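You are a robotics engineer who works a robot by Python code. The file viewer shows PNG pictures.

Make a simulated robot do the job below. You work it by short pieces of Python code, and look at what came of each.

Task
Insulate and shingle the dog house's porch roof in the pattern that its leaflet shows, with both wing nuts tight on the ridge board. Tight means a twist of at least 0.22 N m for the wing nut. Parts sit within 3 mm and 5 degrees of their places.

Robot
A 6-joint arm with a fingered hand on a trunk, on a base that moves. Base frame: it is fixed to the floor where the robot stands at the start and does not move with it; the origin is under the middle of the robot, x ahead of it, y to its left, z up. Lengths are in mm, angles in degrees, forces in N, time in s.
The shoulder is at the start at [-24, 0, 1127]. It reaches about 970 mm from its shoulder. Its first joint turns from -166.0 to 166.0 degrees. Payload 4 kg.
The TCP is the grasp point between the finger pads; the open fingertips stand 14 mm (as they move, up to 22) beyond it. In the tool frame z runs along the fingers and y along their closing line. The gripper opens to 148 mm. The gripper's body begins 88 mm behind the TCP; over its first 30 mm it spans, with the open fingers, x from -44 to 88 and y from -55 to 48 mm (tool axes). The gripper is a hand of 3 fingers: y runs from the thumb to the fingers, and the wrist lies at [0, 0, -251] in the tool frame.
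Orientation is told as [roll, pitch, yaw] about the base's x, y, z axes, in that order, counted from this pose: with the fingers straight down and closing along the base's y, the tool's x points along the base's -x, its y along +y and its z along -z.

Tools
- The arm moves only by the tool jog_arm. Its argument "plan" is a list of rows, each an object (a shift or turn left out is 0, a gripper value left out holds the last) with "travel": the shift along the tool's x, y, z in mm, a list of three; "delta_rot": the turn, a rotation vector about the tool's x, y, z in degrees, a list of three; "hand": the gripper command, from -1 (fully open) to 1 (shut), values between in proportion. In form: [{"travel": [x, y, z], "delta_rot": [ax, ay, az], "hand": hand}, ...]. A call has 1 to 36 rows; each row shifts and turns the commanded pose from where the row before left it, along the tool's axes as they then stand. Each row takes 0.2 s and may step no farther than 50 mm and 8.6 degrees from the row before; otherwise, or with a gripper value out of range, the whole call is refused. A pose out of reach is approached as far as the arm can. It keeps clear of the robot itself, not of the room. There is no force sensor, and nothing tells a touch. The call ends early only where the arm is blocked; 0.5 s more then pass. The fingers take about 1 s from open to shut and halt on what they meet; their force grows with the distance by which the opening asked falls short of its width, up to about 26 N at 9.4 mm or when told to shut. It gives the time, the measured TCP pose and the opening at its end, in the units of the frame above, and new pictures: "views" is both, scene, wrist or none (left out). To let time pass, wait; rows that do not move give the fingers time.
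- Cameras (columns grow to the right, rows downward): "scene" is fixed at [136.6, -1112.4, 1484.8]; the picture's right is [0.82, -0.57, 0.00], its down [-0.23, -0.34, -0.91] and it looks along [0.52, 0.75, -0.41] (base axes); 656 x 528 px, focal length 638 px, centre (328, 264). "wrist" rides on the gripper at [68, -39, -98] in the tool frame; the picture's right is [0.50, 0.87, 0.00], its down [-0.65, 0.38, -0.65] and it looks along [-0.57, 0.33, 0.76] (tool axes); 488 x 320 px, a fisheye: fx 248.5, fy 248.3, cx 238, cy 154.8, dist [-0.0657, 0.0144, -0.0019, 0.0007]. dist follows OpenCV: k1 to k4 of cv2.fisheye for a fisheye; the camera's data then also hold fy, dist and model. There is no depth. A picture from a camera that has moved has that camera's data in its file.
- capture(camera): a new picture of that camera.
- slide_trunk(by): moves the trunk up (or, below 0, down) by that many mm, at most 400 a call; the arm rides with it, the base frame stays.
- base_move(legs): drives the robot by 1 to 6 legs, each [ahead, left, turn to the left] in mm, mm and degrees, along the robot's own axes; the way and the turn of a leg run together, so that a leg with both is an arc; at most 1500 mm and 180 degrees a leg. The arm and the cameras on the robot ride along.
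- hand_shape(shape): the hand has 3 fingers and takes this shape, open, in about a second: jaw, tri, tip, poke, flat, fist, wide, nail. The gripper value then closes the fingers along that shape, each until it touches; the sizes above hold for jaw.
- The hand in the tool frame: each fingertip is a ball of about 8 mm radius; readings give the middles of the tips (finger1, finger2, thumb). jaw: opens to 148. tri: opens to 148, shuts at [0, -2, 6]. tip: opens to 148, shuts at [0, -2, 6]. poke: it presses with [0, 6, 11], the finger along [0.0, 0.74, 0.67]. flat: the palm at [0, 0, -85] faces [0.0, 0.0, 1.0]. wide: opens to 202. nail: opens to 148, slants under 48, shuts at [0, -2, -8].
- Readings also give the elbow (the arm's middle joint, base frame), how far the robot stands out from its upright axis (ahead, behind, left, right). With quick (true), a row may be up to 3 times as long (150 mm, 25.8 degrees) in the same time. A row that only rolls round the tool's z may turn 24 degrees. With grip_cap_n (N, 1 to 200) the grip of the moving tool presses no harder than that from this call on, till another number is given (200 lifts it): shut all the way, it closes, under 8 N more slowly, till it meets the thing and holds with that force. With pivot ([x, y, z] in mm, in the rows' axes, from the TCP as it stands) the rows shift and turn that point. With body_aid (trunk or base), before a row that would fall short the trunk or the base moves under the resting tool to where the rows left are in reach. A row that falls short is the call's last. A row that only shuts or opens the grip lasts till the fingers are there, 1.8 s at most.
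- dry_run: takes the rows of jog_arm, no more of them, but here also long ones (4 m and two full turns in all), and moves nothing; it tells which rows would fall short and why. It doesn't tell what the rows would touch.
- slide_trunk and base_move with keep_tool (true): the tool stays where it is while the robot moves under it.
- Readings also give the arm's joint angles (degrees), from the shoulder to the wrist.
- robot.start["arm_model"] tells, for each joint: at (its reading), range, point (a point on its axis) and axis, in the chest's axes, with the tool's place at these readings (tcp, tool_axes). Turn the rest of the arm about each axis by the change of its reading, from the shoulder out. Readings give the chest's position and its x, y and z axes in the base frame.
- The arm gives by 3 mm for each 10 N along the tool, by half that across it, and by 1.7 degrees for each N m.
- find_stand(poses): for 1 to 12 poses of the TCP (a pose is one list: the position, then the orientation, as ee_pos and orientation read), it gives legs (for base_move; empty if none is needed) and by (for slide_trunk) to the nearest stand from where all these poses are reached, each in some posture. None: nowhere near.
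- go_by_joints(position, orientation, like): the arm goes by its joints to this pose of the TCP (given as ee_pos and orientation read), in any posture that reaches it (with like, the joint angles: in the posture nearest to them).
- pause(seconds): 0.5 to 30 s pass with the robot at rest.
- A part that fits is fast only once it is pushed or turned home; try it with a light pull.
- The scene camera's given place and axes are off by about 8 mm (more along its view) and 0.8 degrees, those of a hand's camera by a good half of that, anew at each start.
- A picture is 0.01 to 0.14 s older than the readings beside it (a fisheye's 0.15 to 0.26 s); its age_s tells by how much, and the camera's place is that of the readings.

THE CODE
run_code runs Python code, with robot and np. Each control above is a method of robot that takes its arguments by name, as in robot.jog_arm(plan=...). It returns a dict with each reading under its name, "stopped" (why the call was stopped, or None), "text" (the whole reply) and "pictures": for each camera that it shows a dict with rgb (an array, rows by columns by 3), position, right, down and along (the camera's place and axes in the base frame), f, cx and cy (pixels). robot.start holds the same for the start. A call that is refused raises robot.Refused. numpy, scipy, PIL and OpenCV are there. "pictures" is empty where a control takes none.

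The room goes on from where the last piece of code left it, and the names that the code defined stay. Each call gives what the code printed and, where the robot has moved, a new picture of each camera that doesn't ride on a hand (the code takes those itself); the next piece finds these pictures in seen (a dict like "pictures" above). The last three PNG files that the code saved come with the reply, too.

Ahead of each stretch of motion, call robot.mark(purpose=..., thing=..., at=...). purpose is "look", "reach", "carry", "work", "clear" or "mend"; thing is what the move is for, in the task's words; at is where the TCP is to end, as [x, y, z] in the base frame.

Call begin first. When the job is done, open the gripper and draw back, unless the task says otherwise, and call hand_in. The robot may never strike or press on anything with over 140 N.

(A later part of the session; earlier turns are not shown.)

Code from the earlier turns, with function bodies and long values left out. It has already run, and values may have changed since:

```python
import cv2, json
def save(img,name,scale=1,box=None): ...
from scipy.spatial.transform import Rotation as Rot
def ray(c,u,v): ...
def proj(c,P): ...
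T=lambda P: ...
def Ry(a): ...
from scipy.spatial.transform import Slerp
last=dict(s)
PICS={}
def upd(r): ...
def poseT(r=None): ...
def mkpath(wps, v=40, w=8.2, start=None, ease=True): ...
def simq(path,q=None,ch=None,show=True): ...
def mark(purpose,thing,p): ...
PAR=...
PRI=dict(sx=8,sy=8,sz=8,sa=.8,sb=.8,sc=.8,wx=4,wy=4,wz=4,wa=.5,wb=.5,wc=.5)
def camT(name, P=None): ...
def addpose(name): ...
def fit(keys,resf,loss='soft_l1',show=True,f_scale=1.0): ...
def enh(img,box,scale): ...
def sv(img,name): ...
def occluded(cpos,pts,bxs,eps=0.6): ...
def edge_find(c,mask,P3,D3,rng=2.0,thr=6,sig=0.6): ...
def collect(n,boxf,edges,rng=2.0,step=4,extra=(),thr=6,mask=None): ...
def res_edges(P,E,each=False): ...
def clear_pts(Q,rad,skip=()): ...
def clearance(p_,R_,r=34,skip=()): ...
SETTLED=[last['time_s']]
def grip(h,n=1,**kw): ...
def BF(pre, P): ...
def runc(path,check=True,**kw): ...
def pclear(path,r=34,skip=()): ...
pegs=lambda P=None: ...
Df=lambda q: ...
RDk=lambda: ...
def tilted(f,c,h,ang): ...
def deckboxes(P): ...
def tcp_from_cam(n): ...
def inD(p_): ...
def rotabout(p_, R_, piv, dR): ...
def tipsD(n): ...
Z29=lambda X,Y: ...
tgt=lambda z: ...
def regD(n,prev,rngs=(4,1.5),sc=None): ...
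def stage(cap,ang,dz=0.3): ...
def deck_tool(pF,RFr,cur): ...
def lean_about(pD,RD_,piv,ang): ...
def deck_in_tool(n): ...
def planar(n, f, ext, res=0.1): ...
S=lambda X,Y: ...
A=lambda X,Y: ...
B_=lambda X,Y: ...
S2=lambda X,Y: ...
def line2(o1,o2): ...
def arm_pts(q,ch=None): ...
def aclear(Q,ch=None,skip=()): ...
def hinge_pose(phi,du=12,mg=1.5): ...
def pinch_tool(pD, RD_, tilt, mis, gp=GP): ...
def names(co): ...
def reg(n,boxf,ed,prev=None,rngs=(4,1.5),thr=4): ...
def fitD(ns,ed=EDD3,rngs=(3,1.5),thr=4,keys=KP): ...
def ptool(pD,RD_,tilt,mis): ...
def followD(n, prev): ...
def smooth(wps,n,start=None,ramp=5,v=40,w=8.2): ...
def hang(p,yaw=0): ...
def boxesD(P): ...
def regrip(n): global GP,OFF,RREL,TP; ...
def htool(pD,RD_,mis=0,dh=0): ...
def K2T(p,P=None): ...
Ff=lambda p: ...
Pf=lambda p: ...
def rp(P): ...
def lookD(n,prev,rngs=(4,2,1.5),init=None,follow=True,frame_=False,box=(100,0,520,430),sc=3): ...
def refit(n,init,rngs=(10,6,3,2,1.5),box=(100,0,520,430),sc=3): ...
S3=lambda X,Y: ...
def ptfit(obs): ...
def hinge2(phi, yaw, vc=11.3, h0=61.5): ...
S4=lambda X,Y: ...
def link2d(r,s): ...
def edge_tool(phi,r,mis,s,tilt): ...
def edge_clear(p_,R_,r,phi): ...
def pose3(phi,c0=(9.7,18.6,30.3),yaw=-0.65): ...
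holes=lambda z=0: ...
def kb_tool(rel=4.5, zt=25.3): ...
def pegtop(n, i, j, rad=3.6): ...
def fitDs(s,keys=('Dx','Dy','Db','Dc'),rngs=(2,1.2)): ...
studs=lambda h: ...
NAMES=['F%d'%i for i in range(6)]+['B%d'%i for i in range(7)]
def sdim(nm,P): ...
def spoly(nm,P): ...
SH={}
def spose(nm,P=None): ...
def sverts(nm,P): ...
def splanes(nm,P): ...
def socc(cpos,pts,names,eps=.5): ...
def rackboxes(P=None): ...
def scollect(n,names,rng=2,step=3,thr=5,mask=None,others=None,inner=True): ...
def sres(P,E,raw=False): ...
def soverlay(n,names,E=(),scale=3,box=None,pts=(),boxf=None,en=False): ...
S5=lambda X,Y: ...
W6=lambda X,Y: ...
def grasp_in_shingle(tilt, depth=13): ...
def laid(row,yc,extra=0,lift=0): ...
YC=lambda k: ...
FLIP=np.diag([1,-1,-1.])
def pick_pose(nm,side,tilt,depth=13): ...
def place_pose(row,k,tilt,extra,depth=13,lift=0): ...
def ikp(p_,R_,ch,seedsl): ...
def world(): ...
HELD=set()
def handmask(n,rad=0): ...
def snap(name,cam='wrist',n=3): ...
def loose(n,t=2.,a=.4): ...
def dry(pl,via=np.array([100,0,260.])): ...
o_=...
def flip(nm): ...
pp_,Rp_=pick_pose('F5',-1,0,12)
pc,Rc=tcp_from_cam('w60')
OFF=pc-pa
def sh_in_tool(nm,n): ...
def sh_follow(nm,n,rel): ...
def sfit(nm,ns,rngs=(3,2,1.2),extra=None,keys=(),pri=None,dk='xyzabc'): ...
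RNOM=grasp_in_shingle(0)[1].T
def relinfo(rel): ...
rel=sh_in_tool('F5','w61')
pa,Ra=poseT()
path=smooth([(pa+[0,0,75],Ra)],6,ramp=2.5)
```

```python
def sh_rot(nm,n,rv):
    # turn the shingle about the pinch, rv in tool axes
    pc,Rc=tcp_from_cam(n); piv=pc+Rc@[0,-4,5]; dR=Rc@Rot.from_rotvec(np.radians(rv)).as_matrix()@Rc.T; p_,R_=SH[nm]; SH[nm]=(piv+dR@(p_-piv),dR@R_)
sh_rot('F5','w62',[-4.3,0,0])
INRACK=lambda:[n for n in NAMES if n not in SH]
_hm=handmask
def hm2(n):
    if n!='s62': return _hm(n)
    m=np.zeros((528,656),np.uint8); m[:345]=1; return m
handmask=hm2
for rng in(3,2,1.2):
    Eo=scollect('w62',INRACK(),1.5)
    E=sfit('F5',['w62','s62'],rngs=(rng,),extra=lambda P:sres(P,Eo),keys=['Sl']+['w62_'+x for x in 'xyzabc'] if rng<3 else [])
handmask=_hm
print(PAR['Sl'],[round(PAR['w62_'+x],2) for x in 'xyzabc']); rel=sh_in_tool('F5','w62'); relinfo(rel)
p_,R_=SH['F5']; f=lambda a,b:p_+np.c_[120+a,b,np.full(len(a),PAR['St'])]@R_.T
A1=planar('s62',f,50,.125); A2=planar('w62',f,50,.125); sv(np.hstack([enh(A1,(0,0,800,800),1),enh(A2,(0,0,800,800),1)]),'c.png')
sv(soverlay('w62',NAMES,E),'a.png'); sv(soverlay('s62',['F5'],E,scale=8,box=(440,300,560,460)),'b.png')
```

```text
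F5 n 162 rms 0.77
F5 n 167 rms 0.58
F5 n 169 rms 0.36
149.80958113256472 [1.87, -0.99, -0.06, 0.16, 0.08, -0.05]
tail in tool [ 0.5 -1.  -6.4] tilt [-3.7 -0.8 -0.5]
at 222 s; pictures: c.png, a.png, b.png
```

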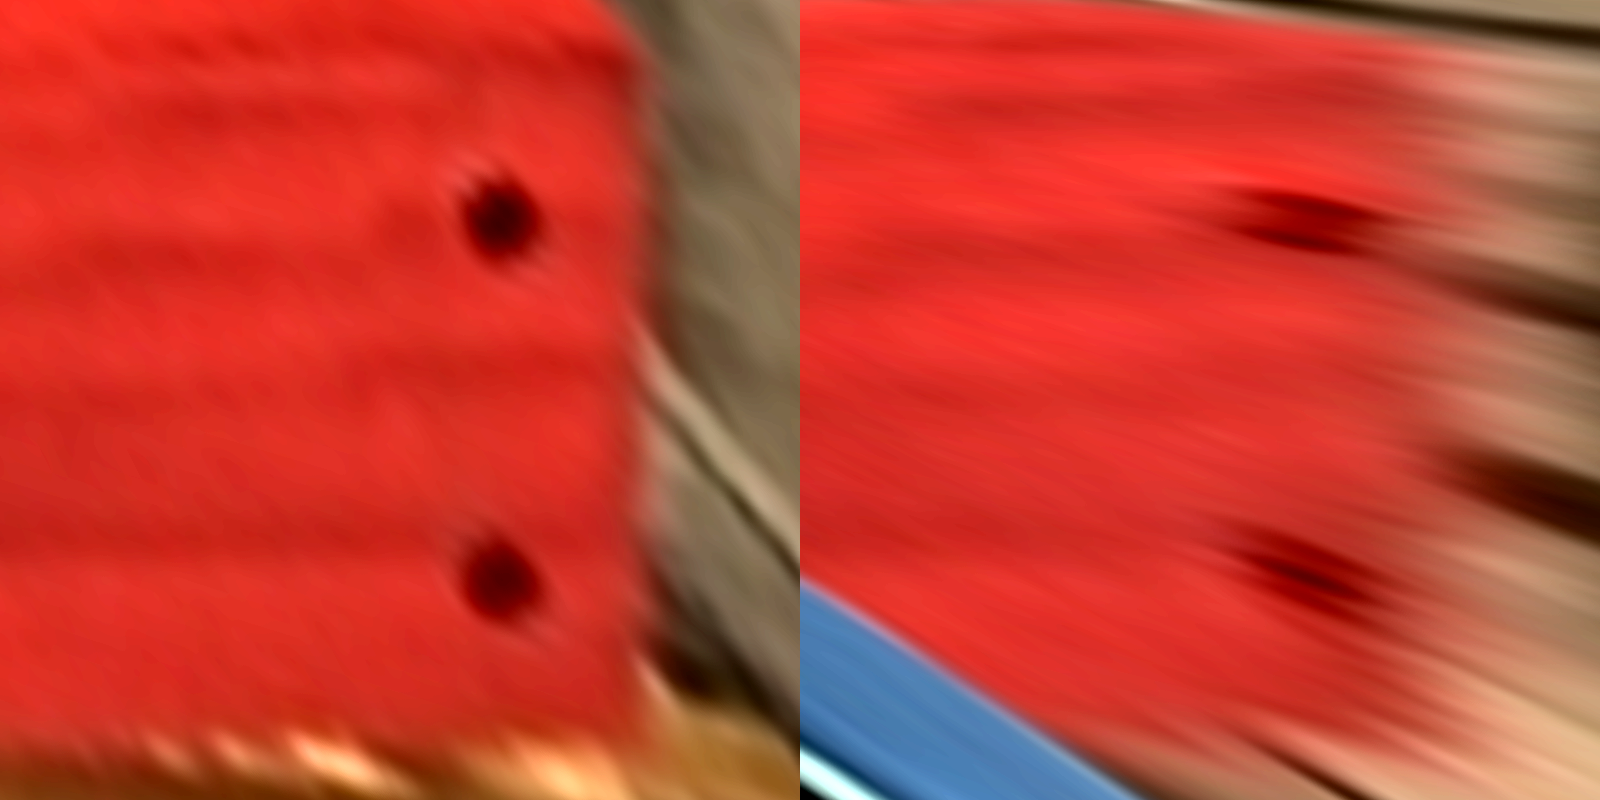

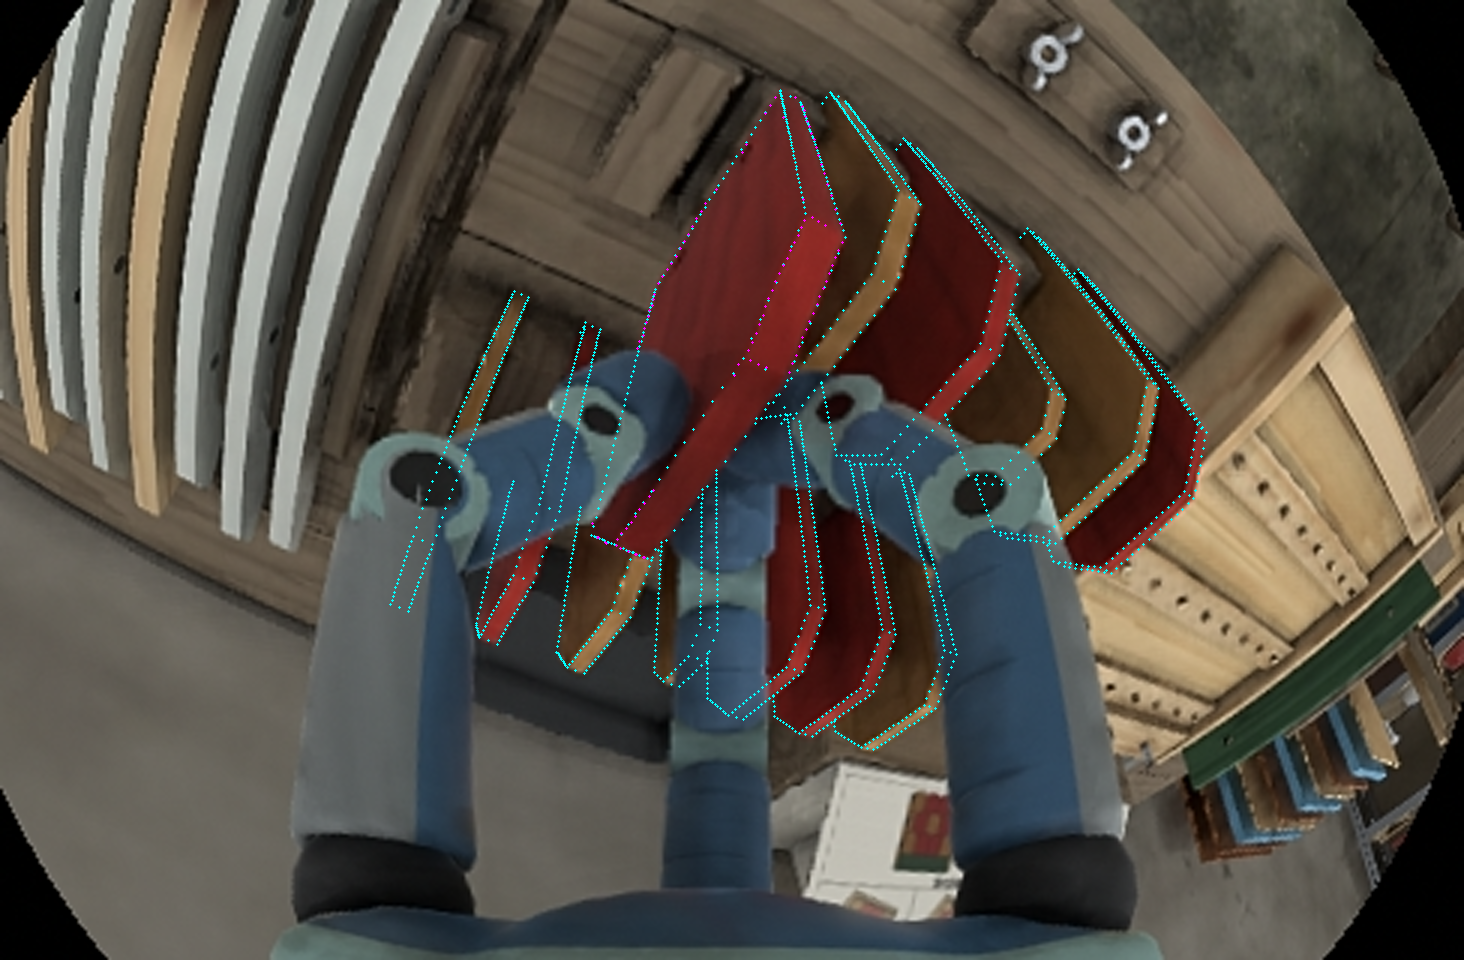

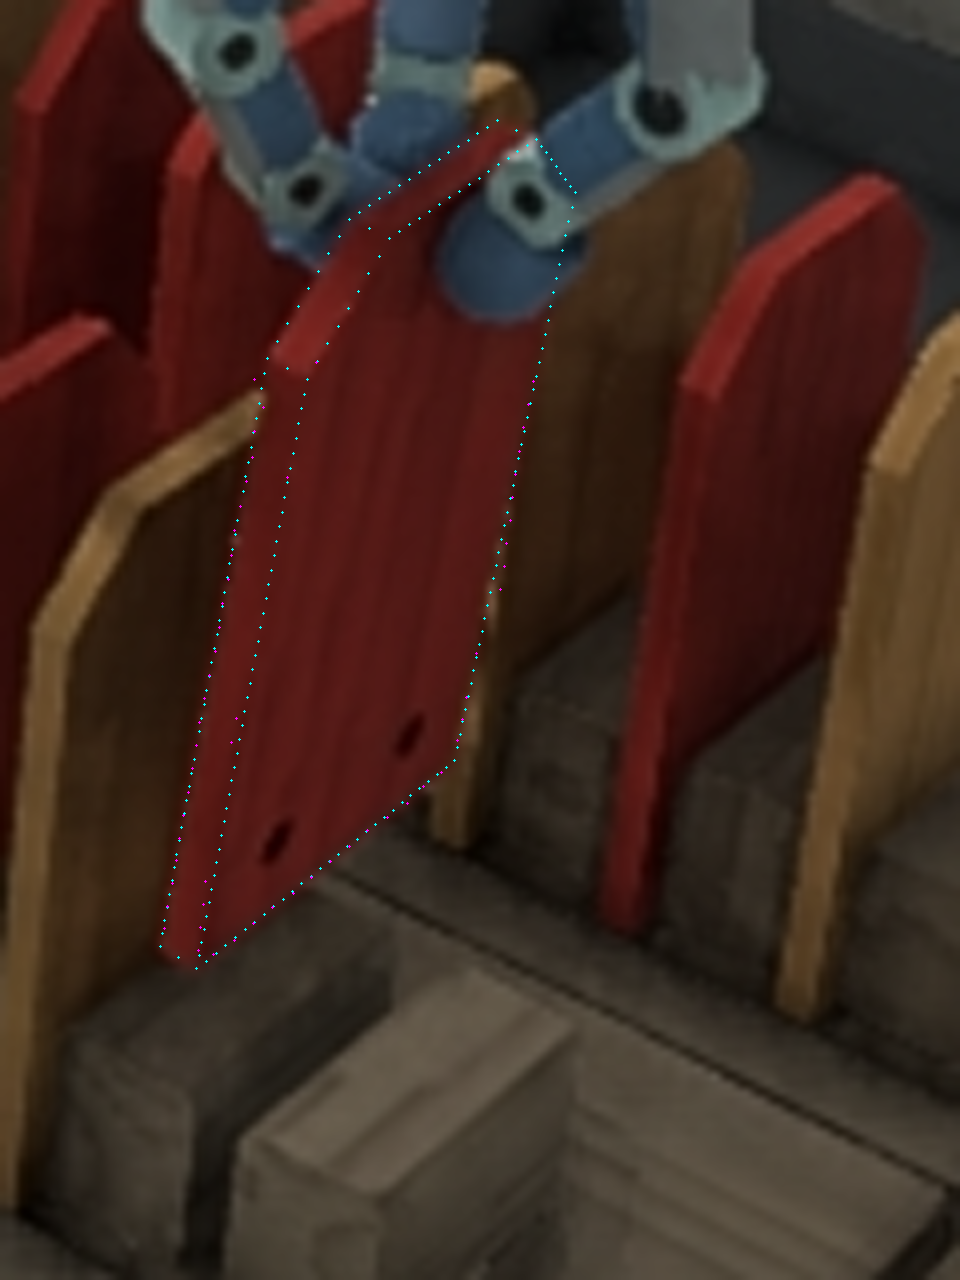

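```python
PAR['Shx']=PAR['Sl']-132.75
def tool_for_sh(ps,rel):
    R_=ps[1]@rel[1].T; return ps[0]-R_@rel[0],R_
def sh_pts(nm):
    w=sdim(nm,PAR)[0]; return np.array([(x,y,PAR['St']/2) for x in np.linspace(25,PAR['Sl']-4,8) for y in np.linspace(-w/2+4,w/2-4,5)])
def sh_clear(path,nm,rel):
    q=rel[0]+sh_pts(nm)@rel[1].T; return [clear_pts(p_+q@R_.T,np.full(len(q),4.))[:2] for p_,R_,_ in path]
def carry_path(p1,R1,hov,start=None,lift0=None):
    sl=Slerp([0,1],Rot.from_matrix([R1,hov[1]])); r=lambda t:sl(t).as_matrix(); ph=hov[0]; p1=np.array(p1,float)
    top=np.array([p1[0]-12,p1[1]-2,292.]); mid=np.array([.45*top[0]+.55*ph[0]-10,.42*top[1]+.58*ph[1],255.])
    wps=([(np.r_[p1[:2],lift0],R1)] if lift0 else [])+[(top,r(.1)),(mid,r(.62)),(ph+[-8,-15,55],r(.93)),hov]
    return wps
def timed(wps,v=47,w=8.4,start=None,ramp=2.5):
    n0=len(mkpath(wps,v,w,start=start,ease=False))-1
    for n in range(n0,n0+12):
        path=smooth(wps,n,start=start,ramp=ramp,v=v,w=w)
        if max(np.linalg.norm(a[0]-b[0]) for a,b in zip(path[:-1],path[1:]))<49.5 and max(np.degrees(Rot.from_matrix(a[1].T@b[1]).magnitude()) for a,b in zip(path[:-1],path[1:]))<8.55: return path
pa,Ra=poseT(); hov=tool_for_sh(laid(0,YC(1),2,20),rel); print(hov[0],hov[1][:,2])
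path=timed(carry_path(pa,Ra,hov)); Q,e=simq(path); print(sh_clear(path,'F5',rel)); print(pclear(path),aclear(Q))
```

```text
[ 18.9 255.   74.4] [ 1. -0. -0.]
rows 20 err 0.1 margin 19 max dq [10.  8.  7. 13.  7. 15.] end [ -76.   65.   97. -103.   91.  -17.]
[(22.8, 'F4'), (24.2, 'F4'), (28.5, 'F4'), (37.7, 'F4'), (36.8, 'F4'), (23.4, 'F4'), (5.9, 'F4'), (9.9, 'F3'), (12.3, 'F2'), (14.6, 'F1'), (16.7, 'F0'), (23.1, 'F0'), (60.7, 'F0'), (101.7, 'F0'), (101.5, 'sideR'), (102.5, 'bat0'), (89.5, 'bat0'), (72.2, 'bat0'), (47.4, 'bat0'), (25.3, 'bat0'), (19.5, 'bat0')]
(13.5, 'eave', 25) (199.7, 'table', 13)
at 222 s; pictures: none, as the robot has not moved
```

```python
def carry_path(p1,R1,hov,lift0=None):
    sl=Slerp([0,1],Rot.from_matrix([R1,hov[1]])); r=lambda t:sl(t).as_matrix(); ph=hov[0]; p1=np.array(p1,float)
    top=np.array([p1[0]-12,p1[1]-4,306.]); mid=np.array([.45*top[0]+.55*ph[0]-10,.42*top[1]+.58*ph[1],272.])
    return ([(np.r_[p1[:2],lift0],R1)] if lift0 else [])+[(top,r(.1)),(mid,r(.62)),(ph+[-8,-15,55],r(.93)),hov]
path=timed(carry_path(pa,Ra,hov)); c_l=sh_clear(path,'F5',rel); print(min(c_l)); assert min(c_l)[0]>12
mark('carry','red shingle',hov[0]); runc(path)
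snap('w63'); addpose('w63'); loose('w63'); print(last['fingertips'])
sh_follow('F5','w63',rel); sv(soverlay('w63',['F5'],boxf=boxesD,pts=pegs()),'a.png'); save(PICS['w63']['rgb'],'b.png',3)
```

```text
(19.5, 'bat0')
rows 20 err 0.1 margin 20 max dq [10.  9.  8. 13.  7. 15.] end [ -76.   65.   97. -103.   91.  -17.]
t 226.5 T [ 17.9 254.3  75.4] z [0.998, -0.031, -0.047] y [-0.047, 0.012, -0.999] w 9.7 q [ -76.   65.   97. -103.   91.  -17.] stop None
[[5.9, 6.0, 3.2], [-4.1, 5.8, 4.1], [-0.6, -12.4, 5.3]]
at 227 s; pictures: scene, a.png, b.png
```

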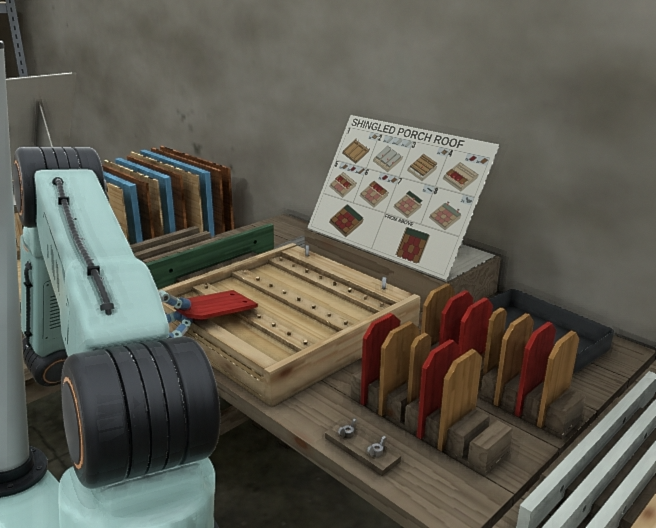

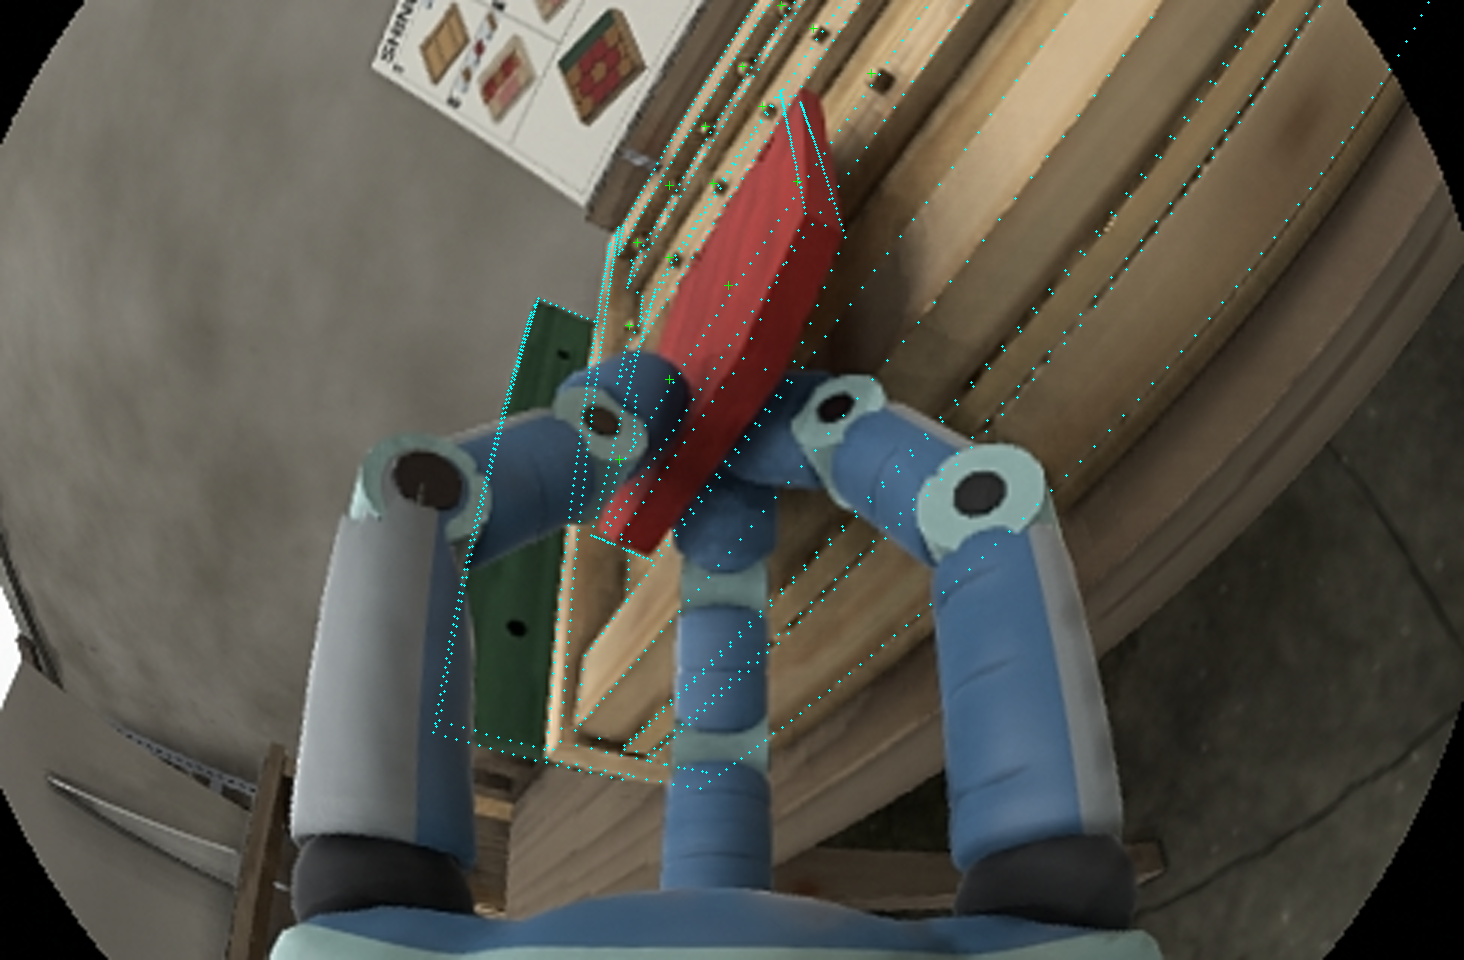

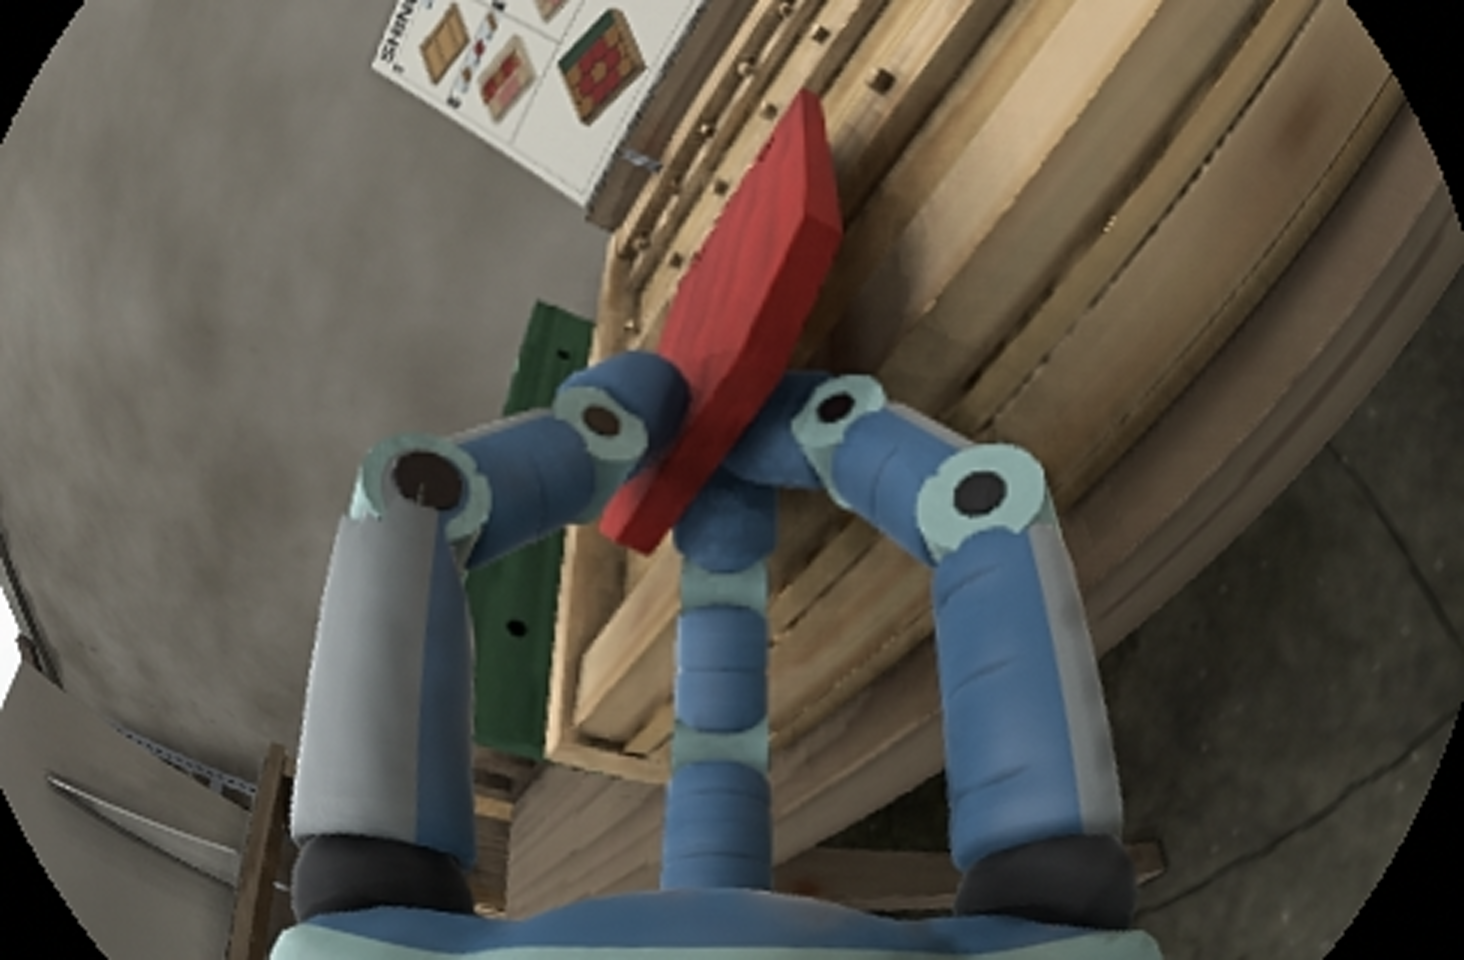

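```python
snap('s63','scene',6)
def pegdraw(n,i,j,rp=4,hp=5.5,sc=10,half=22,dx=0):
    c=camT(n); f=tilted(Df,PAR['b1']+i*PAR['bp'],PAR['bh'],PAR['bs']); y=PAR['DW']/2+(j-3.5)*PAR['pp']; a=np.radians(np.arange(0,360,12))
    ctr=proj(c,f([0,y,3]))[0].round().astype(int); box=(ctr[0]-half,ctr[1]-half,ctr[0]+half,ctr[1]+half); im=enh(np.pad(PICS[n]['rgb'],((50,50),(50,50),(0,0))),[b+50 for b in box],sc)
    for z,col in((0,(0,255,255)),(hp,(255,0,255))):
        for q in ((proj(c,f(np.c_[dx+rp*np.cos(a),y+rp*np.sin(a),np.full(len(a),z)]))-box[:2])+.5)*sc-.5: cv2.circle(im,(int(round(q[0])),int(round(q[1]))),1,col,-1)
    return im
keepP=dict(PAR)
r1=[pegdraw('w58',2,4),pegdraw('w58',2,3),pegdraw('w58',1,3)]
PAR.update(Dx=9.55,Dy=20.64,Dz=30.27,Da=6.95,Db=-7.28,Dc=-0.91,ox=24.09,oy=10.05,yaw=-0.97); r2=[pegdraw('w53',0,7),pegdraw('w53',1,7),pegdraw('w53',1,6)]
PAR.update(keepP)
sv(np.vstack([np.hstack(r1),np.hstack(r2)]),'a.png')
```

```text
at 227 s; pictures: a.png
```

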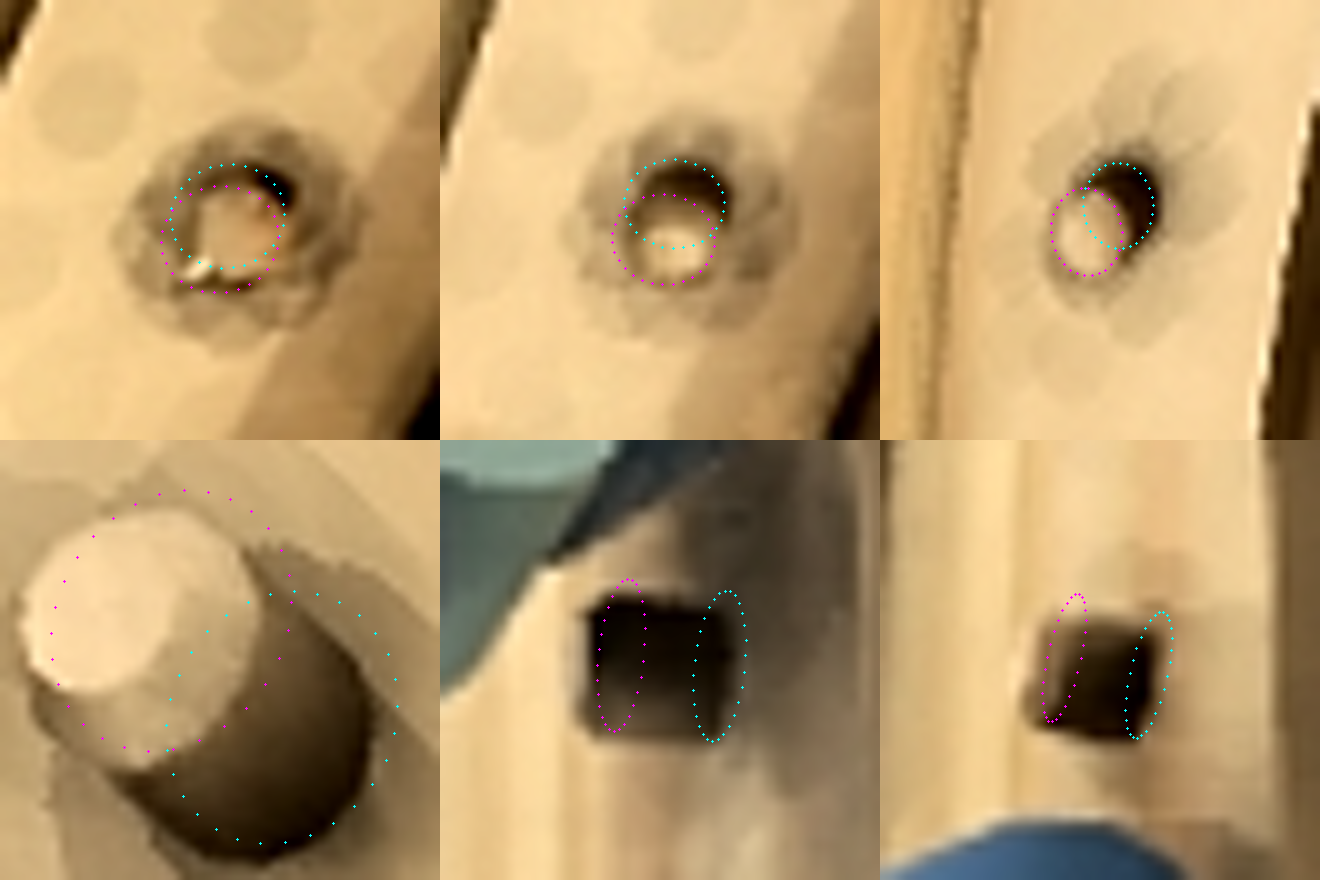

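```python
def sbox(nm):
    p_,R_=spose(nm); w=sdim(nm,PAR)[0]; return ((lambda q:p_+np.array(q,float)@R_.T),(-1,-w/2-1.5,-1.5),(PAR['Sl']+1.5,w/2+1.5,PAR['St']+1.5))
def pegmid(P,i,j): return BF('D',P)(np.c_[P['b1']+.5+i*P['bp'],P['DW']/2+(j-3.5)*P['pp'],np.full(len(i),P['bh']+3.2)])
def pcollect(n,rng=1.5,rows=(0,1,2)):
    c=camT(n); i,j=np.array([(a,b) for a in rows for b in range(8)]).T; M=pegmid(PAR,i,j); ax=RDk()@Ry(PAR['bs'])[:,2]
    s=np.cross(ax,M-c['position']); s/=np.linalg.norm(s,axis=1)[:,None]; bx=[sbox(k) for k in NAMES]+list(boxesD(PAR).values()); mask=handmask(n)
    o=[edge_find(c,mask,M+sg*3.75*s,np.tile(ax,(len(M),1)),rng,5) for sg in(-1,1)]
    ok=o[0][0]&o[1][0]&(np.linalg.norm(M-c['position'],axis=1)<420)
    for q in(M+6*s,M-6*s): ok&=~occluded(c['position'],q,bx)
    return (n,i[ok],j[ok],(o[0][1][ok]+o[1][1][ok])/2,o[0][2][ok])
def pres(P,pe):
    n,i,j,uv,nr=pe
    return ((proj(camT(n,P),pegmid(P,i,j))-uv)*nr).sum(1)/.3 if len(i) else np.zeros(0)
EDR={'eave':'v01 v11','bat0':'v01 v11','bat1':'v01 v11','bat2':'v01','kb':'v01 v11','sideL':'u01 u11 v01 h00 h01','sideR':'u01 u11 v01 h00 h01','ridge':'u01 h00 h10'}
LAID=[]
def hoverfit(nm,w,s=None,rngs=(4,2,1.3),show=True):
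    wk=[w+'_'+x for x in 'xyzabc']
    for rng in rngs[-2:]:
        ex=[sbox(k) for k in NAMES]; Ed=collect(w,boxesD,EDR,rng+.7,thr=4,extra=ex); pe=pcollect(w,rng); El=scollect(w,LAID,rng,thr=5,inner=False)
        rel=sh_in_tool(nm,w) if nm else None
        fit(wk,lambda P:np.r_[res_edges(P,Ed),pres(P,pe),sres(P,El)*.5],show=False)
        if nm: sh_follow(nm,w,rel)
    E=[]
    if nm:
        E=sfit(nm,[w]+([s] if s else []),rngs=rngs[:-1])
        E=sfit(nm,[w]+([s] if s else []),rngs=rngs[-1:],extra=lambda P:np.r_[res_edges(P,Ed),pres(P,pe),sres(P,El)*.5],keys=wk)
    print('reg',[round(PAR[k],2) for k in wk],'pegs',np.round(pres(PAR,pe)*.3,1).tolist())
    if show:
        sv(soverlay(w,[nm]+LAID if nm else LAID,E,boxf=boxesD,pts=pegmid(PAR,pe[1],pe[2]),scale=4,box=(120,0,440,260)),'a.png')
        if s: sv(soverlay(s,[nm]+LAID if nm else LAID,E,scale=6,box=(150,230,400,400)),'b.png')
    return E
def sh_err(nm,row,k):
    # hole line's middle against the pegs, and the turn, in the batten's frame
    p_,R_=SH[nm]; pl,Rl=laid(row,YC(k)); h=np.array([132.75,0,0]); d=Rl.T@(p_+R_@h-pl-Rl@h)-[.5,0,0]; a=Rot.from_matrix(Rl.T@R_).as_euler('xyz',degrees=True)
    print(nm,'holes off',d.round(1),'roll,pitch,yaw',a.round(1)); return d,a
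sv(soverlay('s63',['F5'],scale=6,box=(150,230,400,400)),'c.png')
sh_rot('F5','w63',[-1.5,3,0])
hoverfit('F5','w63','s63',rngs=(4,3,2,1.3)); sh_err('F5',0,1); relinfo(sh_in_tool('F5','w63'))
```

```text
F5 n 178 rms 0.35
F5 n 187 rms 0.3
reg [-0.21, -0.15, -0.17, -0.24, -0.03, -0.13] pegs [0.1, 0.1, 0.0, -0.2, -0.3]
F5 holes off [-3.8 -5.5 13.3] roll,pitch,yaw [-1.2  4.6 -2.1]
tail in tool [ 0.5 -1.6 -6.4] tilt [-6.2  1.1 -1.7]
at 227 s; pictures: c.png, a.png, b.png
```

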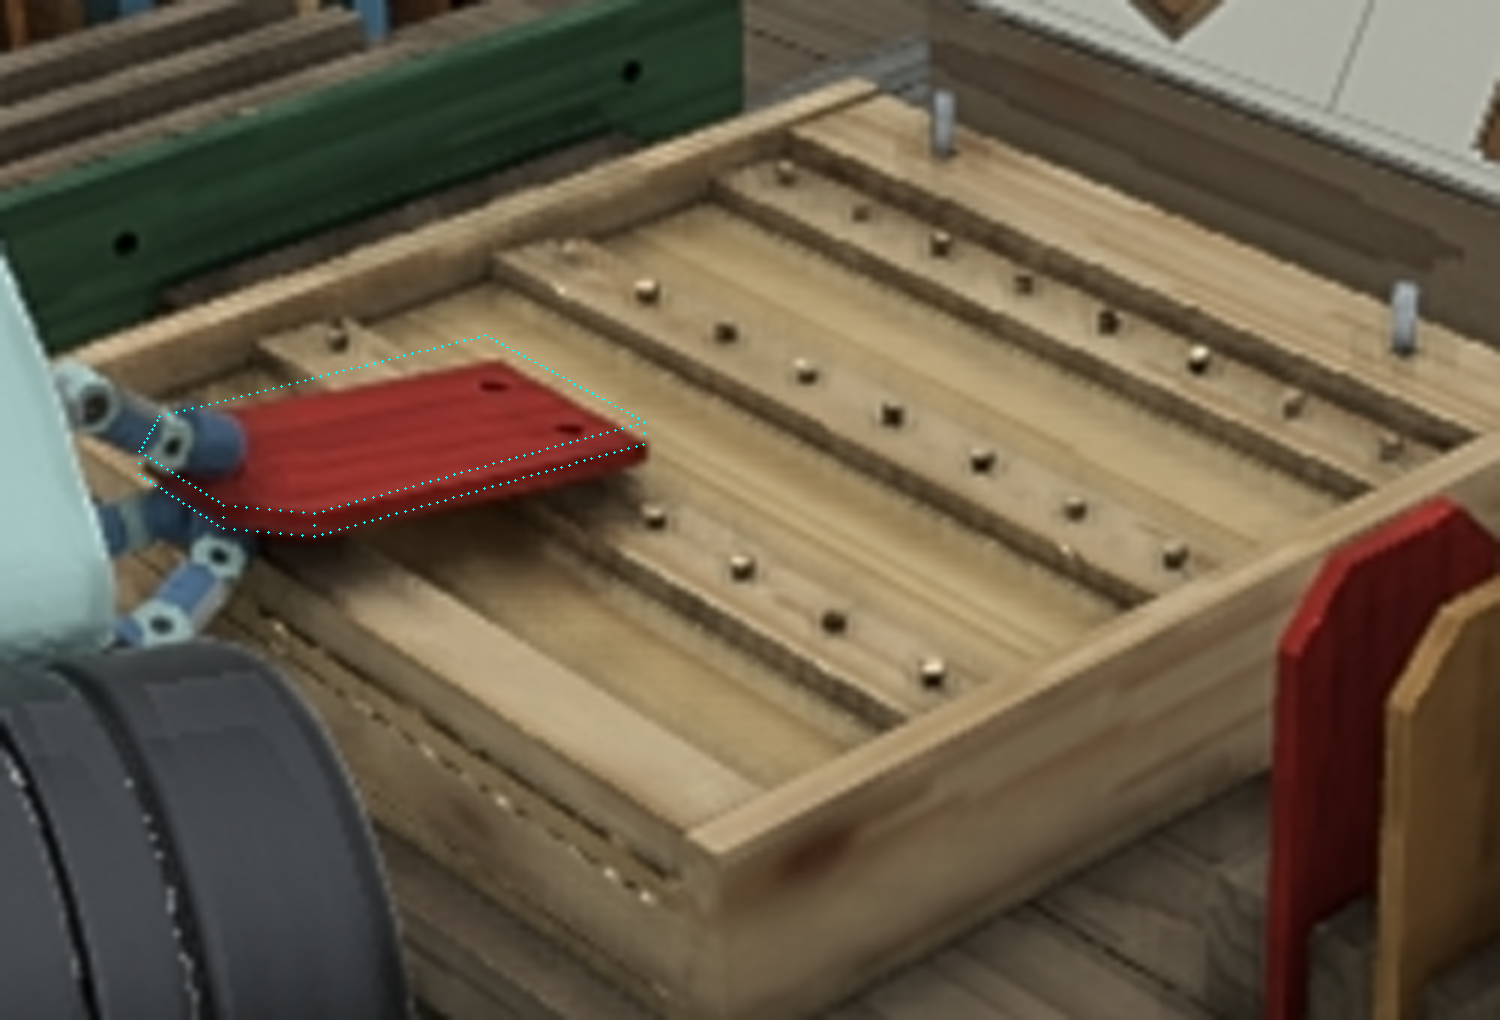

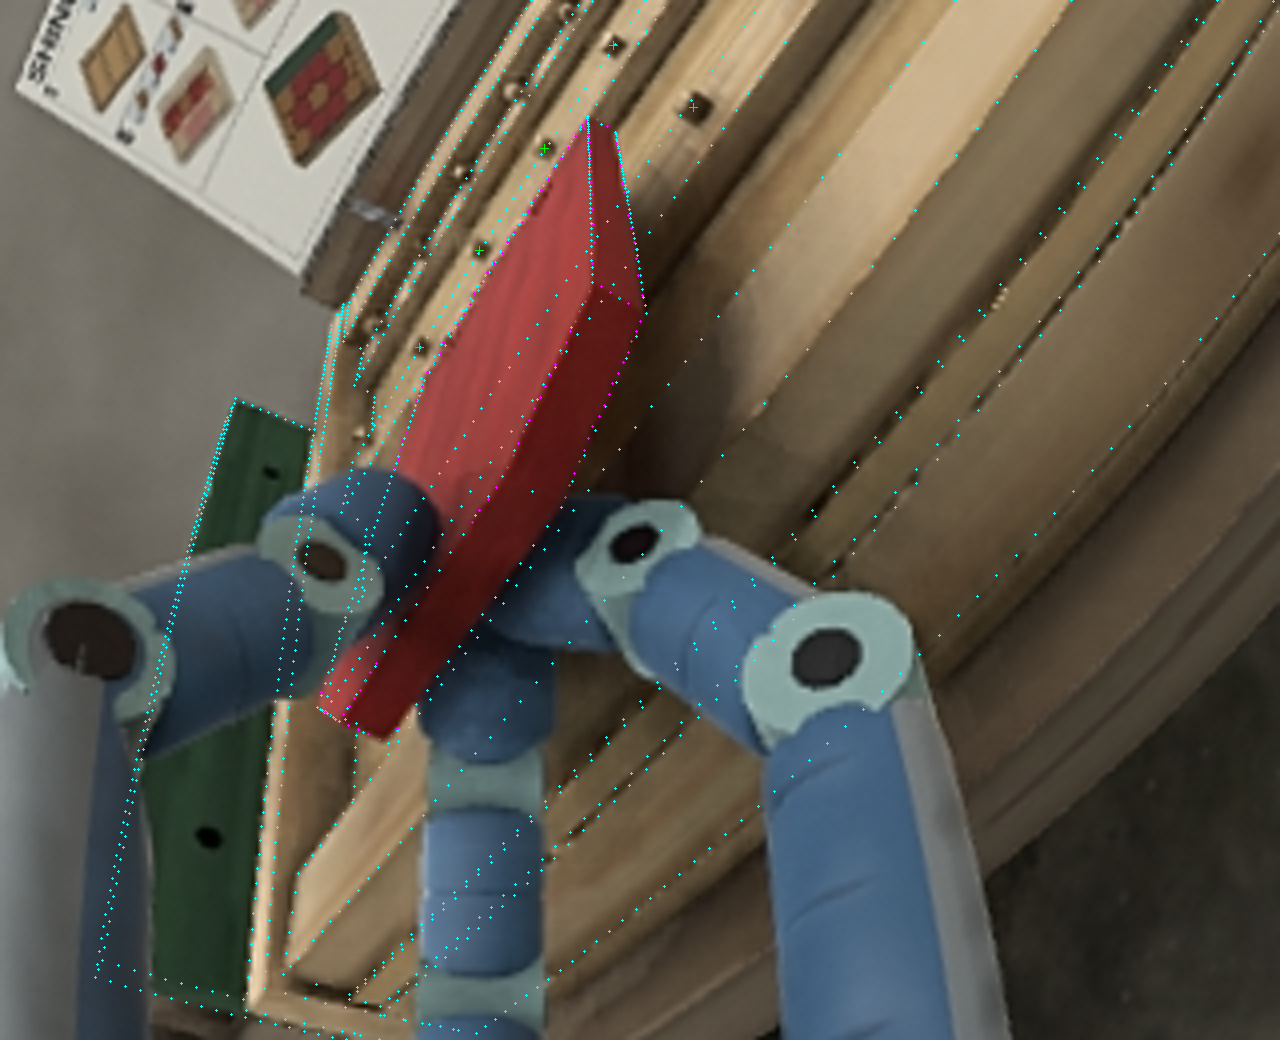

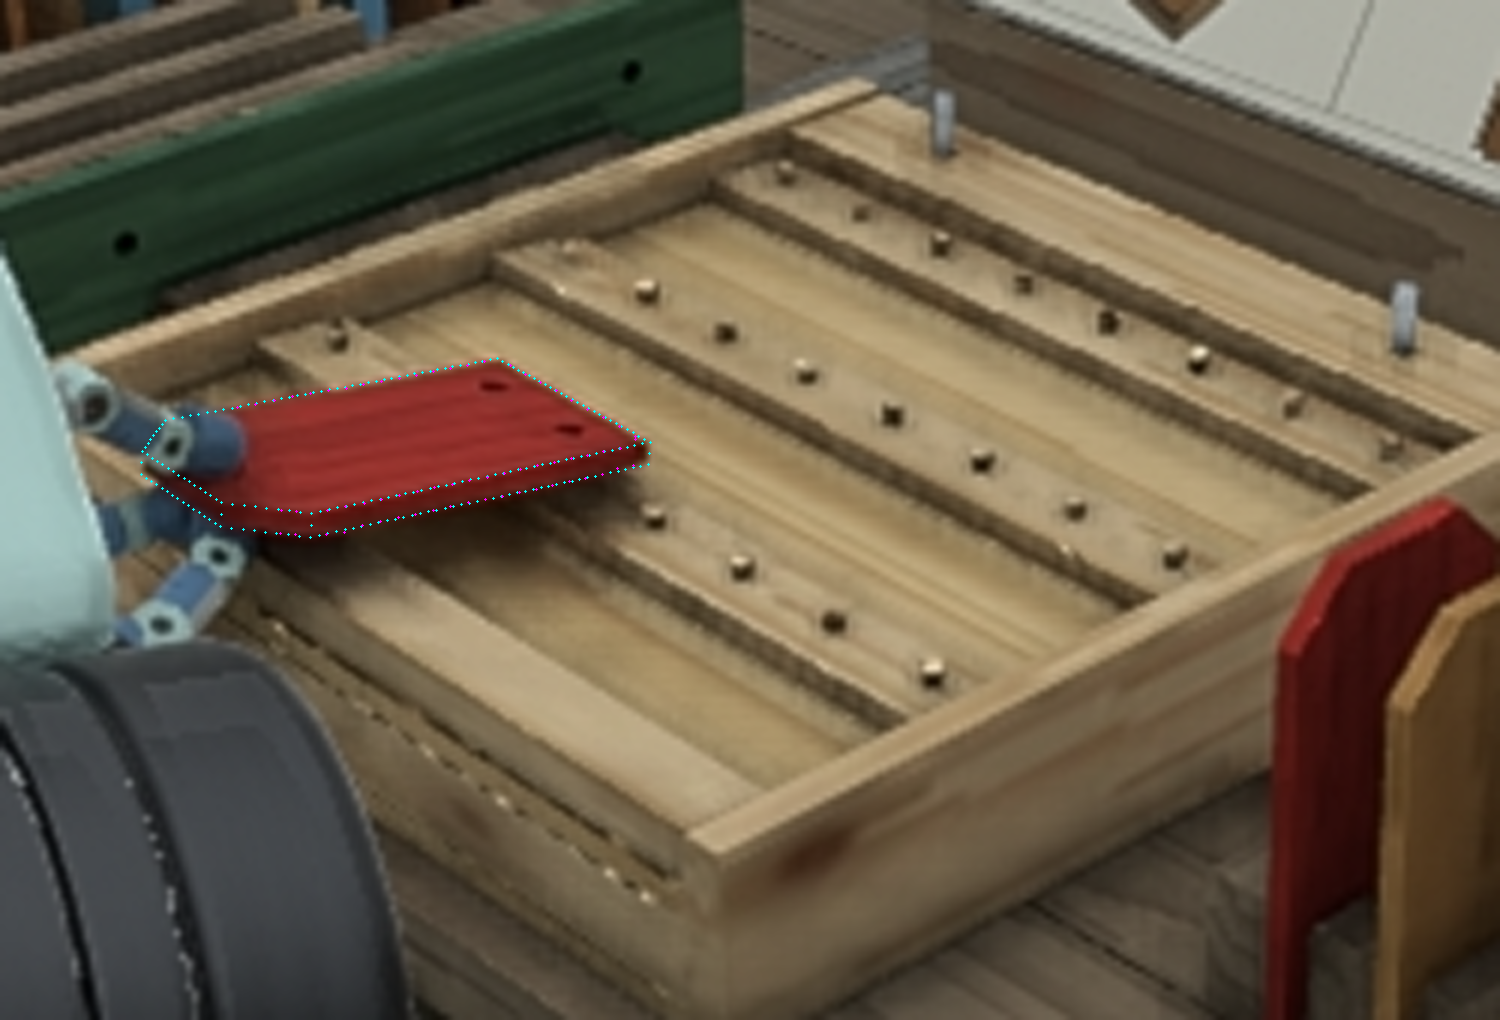

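```python
def laid(row,yc,extra=0,lift=0):
    Rb_=RDk()@Ry(PAR['bs']); R_=Rb_@Ry(extra); hp=Df([PAR['b1']+row*PAR['bp'],yc,PAR['bh']])+Rb_@np.array([0,0,lift])
    return hp-R_@np.array([132.75,0,0]),R_
def seat_path(nm,w,row,k,stages,dx=.5):
    rel=sh_in_tool(nm,w); pc,Rc=tcp_from_cam(w); pa,Ra=poseT(); path=[(pa,Ra,1.)]
    for ex,lift,n in stages:
        ps=laid(row,YC(k),ex,lift); pt,Rt_=tool_for_sh((ps[0]+RDk()@[dx,0,0],ps[1]),rel); dR=Rt_@Rc.T; tgt=(pa+pt-pc,dR@Ra)
        p1,R1,_=path[-1]; sl=Slerp([0,1],Rot.from_matrix([R1,tgt[1]]))
        for t in np.arange(1,n+1)/n: path.append((p1+(tgt[0]-p1)*t,sl(t).as_matrix(),1.))
    return path,rel
path,rel=seat_path('F5','w63',0,1,[(4,11.5,2),(3.5,10,1),(2.5,3,2),(1.5,-.5,2)]); print([clearance(p_,R_,14)[:2] for p_,R_,_ in path])
mark('carry','red shingle',path[-1][0]); runc(path)
def look2(nm,n,prev,rel,scene=True,**kw):
    w,s='w'+n,'s'+n; snap(w); addpose(w); loose(w)
    if scene: snap(s,'scene',5)
    if prev:
        for x in 'xyzabc': PAR[w+'_'+x]=PAR['w'+prev+'_'+x]
    if rel is not None: sh_follow(nm,w,rel)
    return hoverfit(nm,w,s if scene else None,**kw)
look2('F5','64','63',rel); sh_err('F5',0,1); relinfo(sh_in_tool('F5','w64')); print(last['fingertips'])
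```

```text
[(11.9, 'eave'), (9.5, 'eave'), (7.2, 'eave'), (4.9, 'eave'), (0.9, 'eave'), (-2.2, 'eave'), (-3.0, 'eave'), (-3.0, 'eave')]
rows 7 err 0.1 margin 21 max dq [0. 1. 1. 1. 1. 1.] end [ -75.   69.   95. -106.   94.  -13.]
t 228.6 T [ 19.5 256.1  52.7] z [1.0, 0.005, 0.01] y [0.01, 0.031, -0.999] w 9.7 q [ -75.   70.   95. -106.   94.  -13.] stop None
F5 n 150 rms 0.55
F5 n 152 rms 0.24
reg [0.82, -1.3, -0.59, -0.09, 0.15, -0.16] pegs [0.1, 0.5, 0.1]
F5 holes off [0.7 2.5 5.3] roll,pitch,yaw [ 0.4 -1.6  0.6]
tail in tool [-0.2 -0.8 -5.5] tilt [-3.3  0.5 -1.3]
[[5.9, 6.0, 3.2], [-5.1, 5.3, 2.4], [-0.6, -12.4, 5.3]]
at 229 s; pictures: scene, a.png, b.png
```

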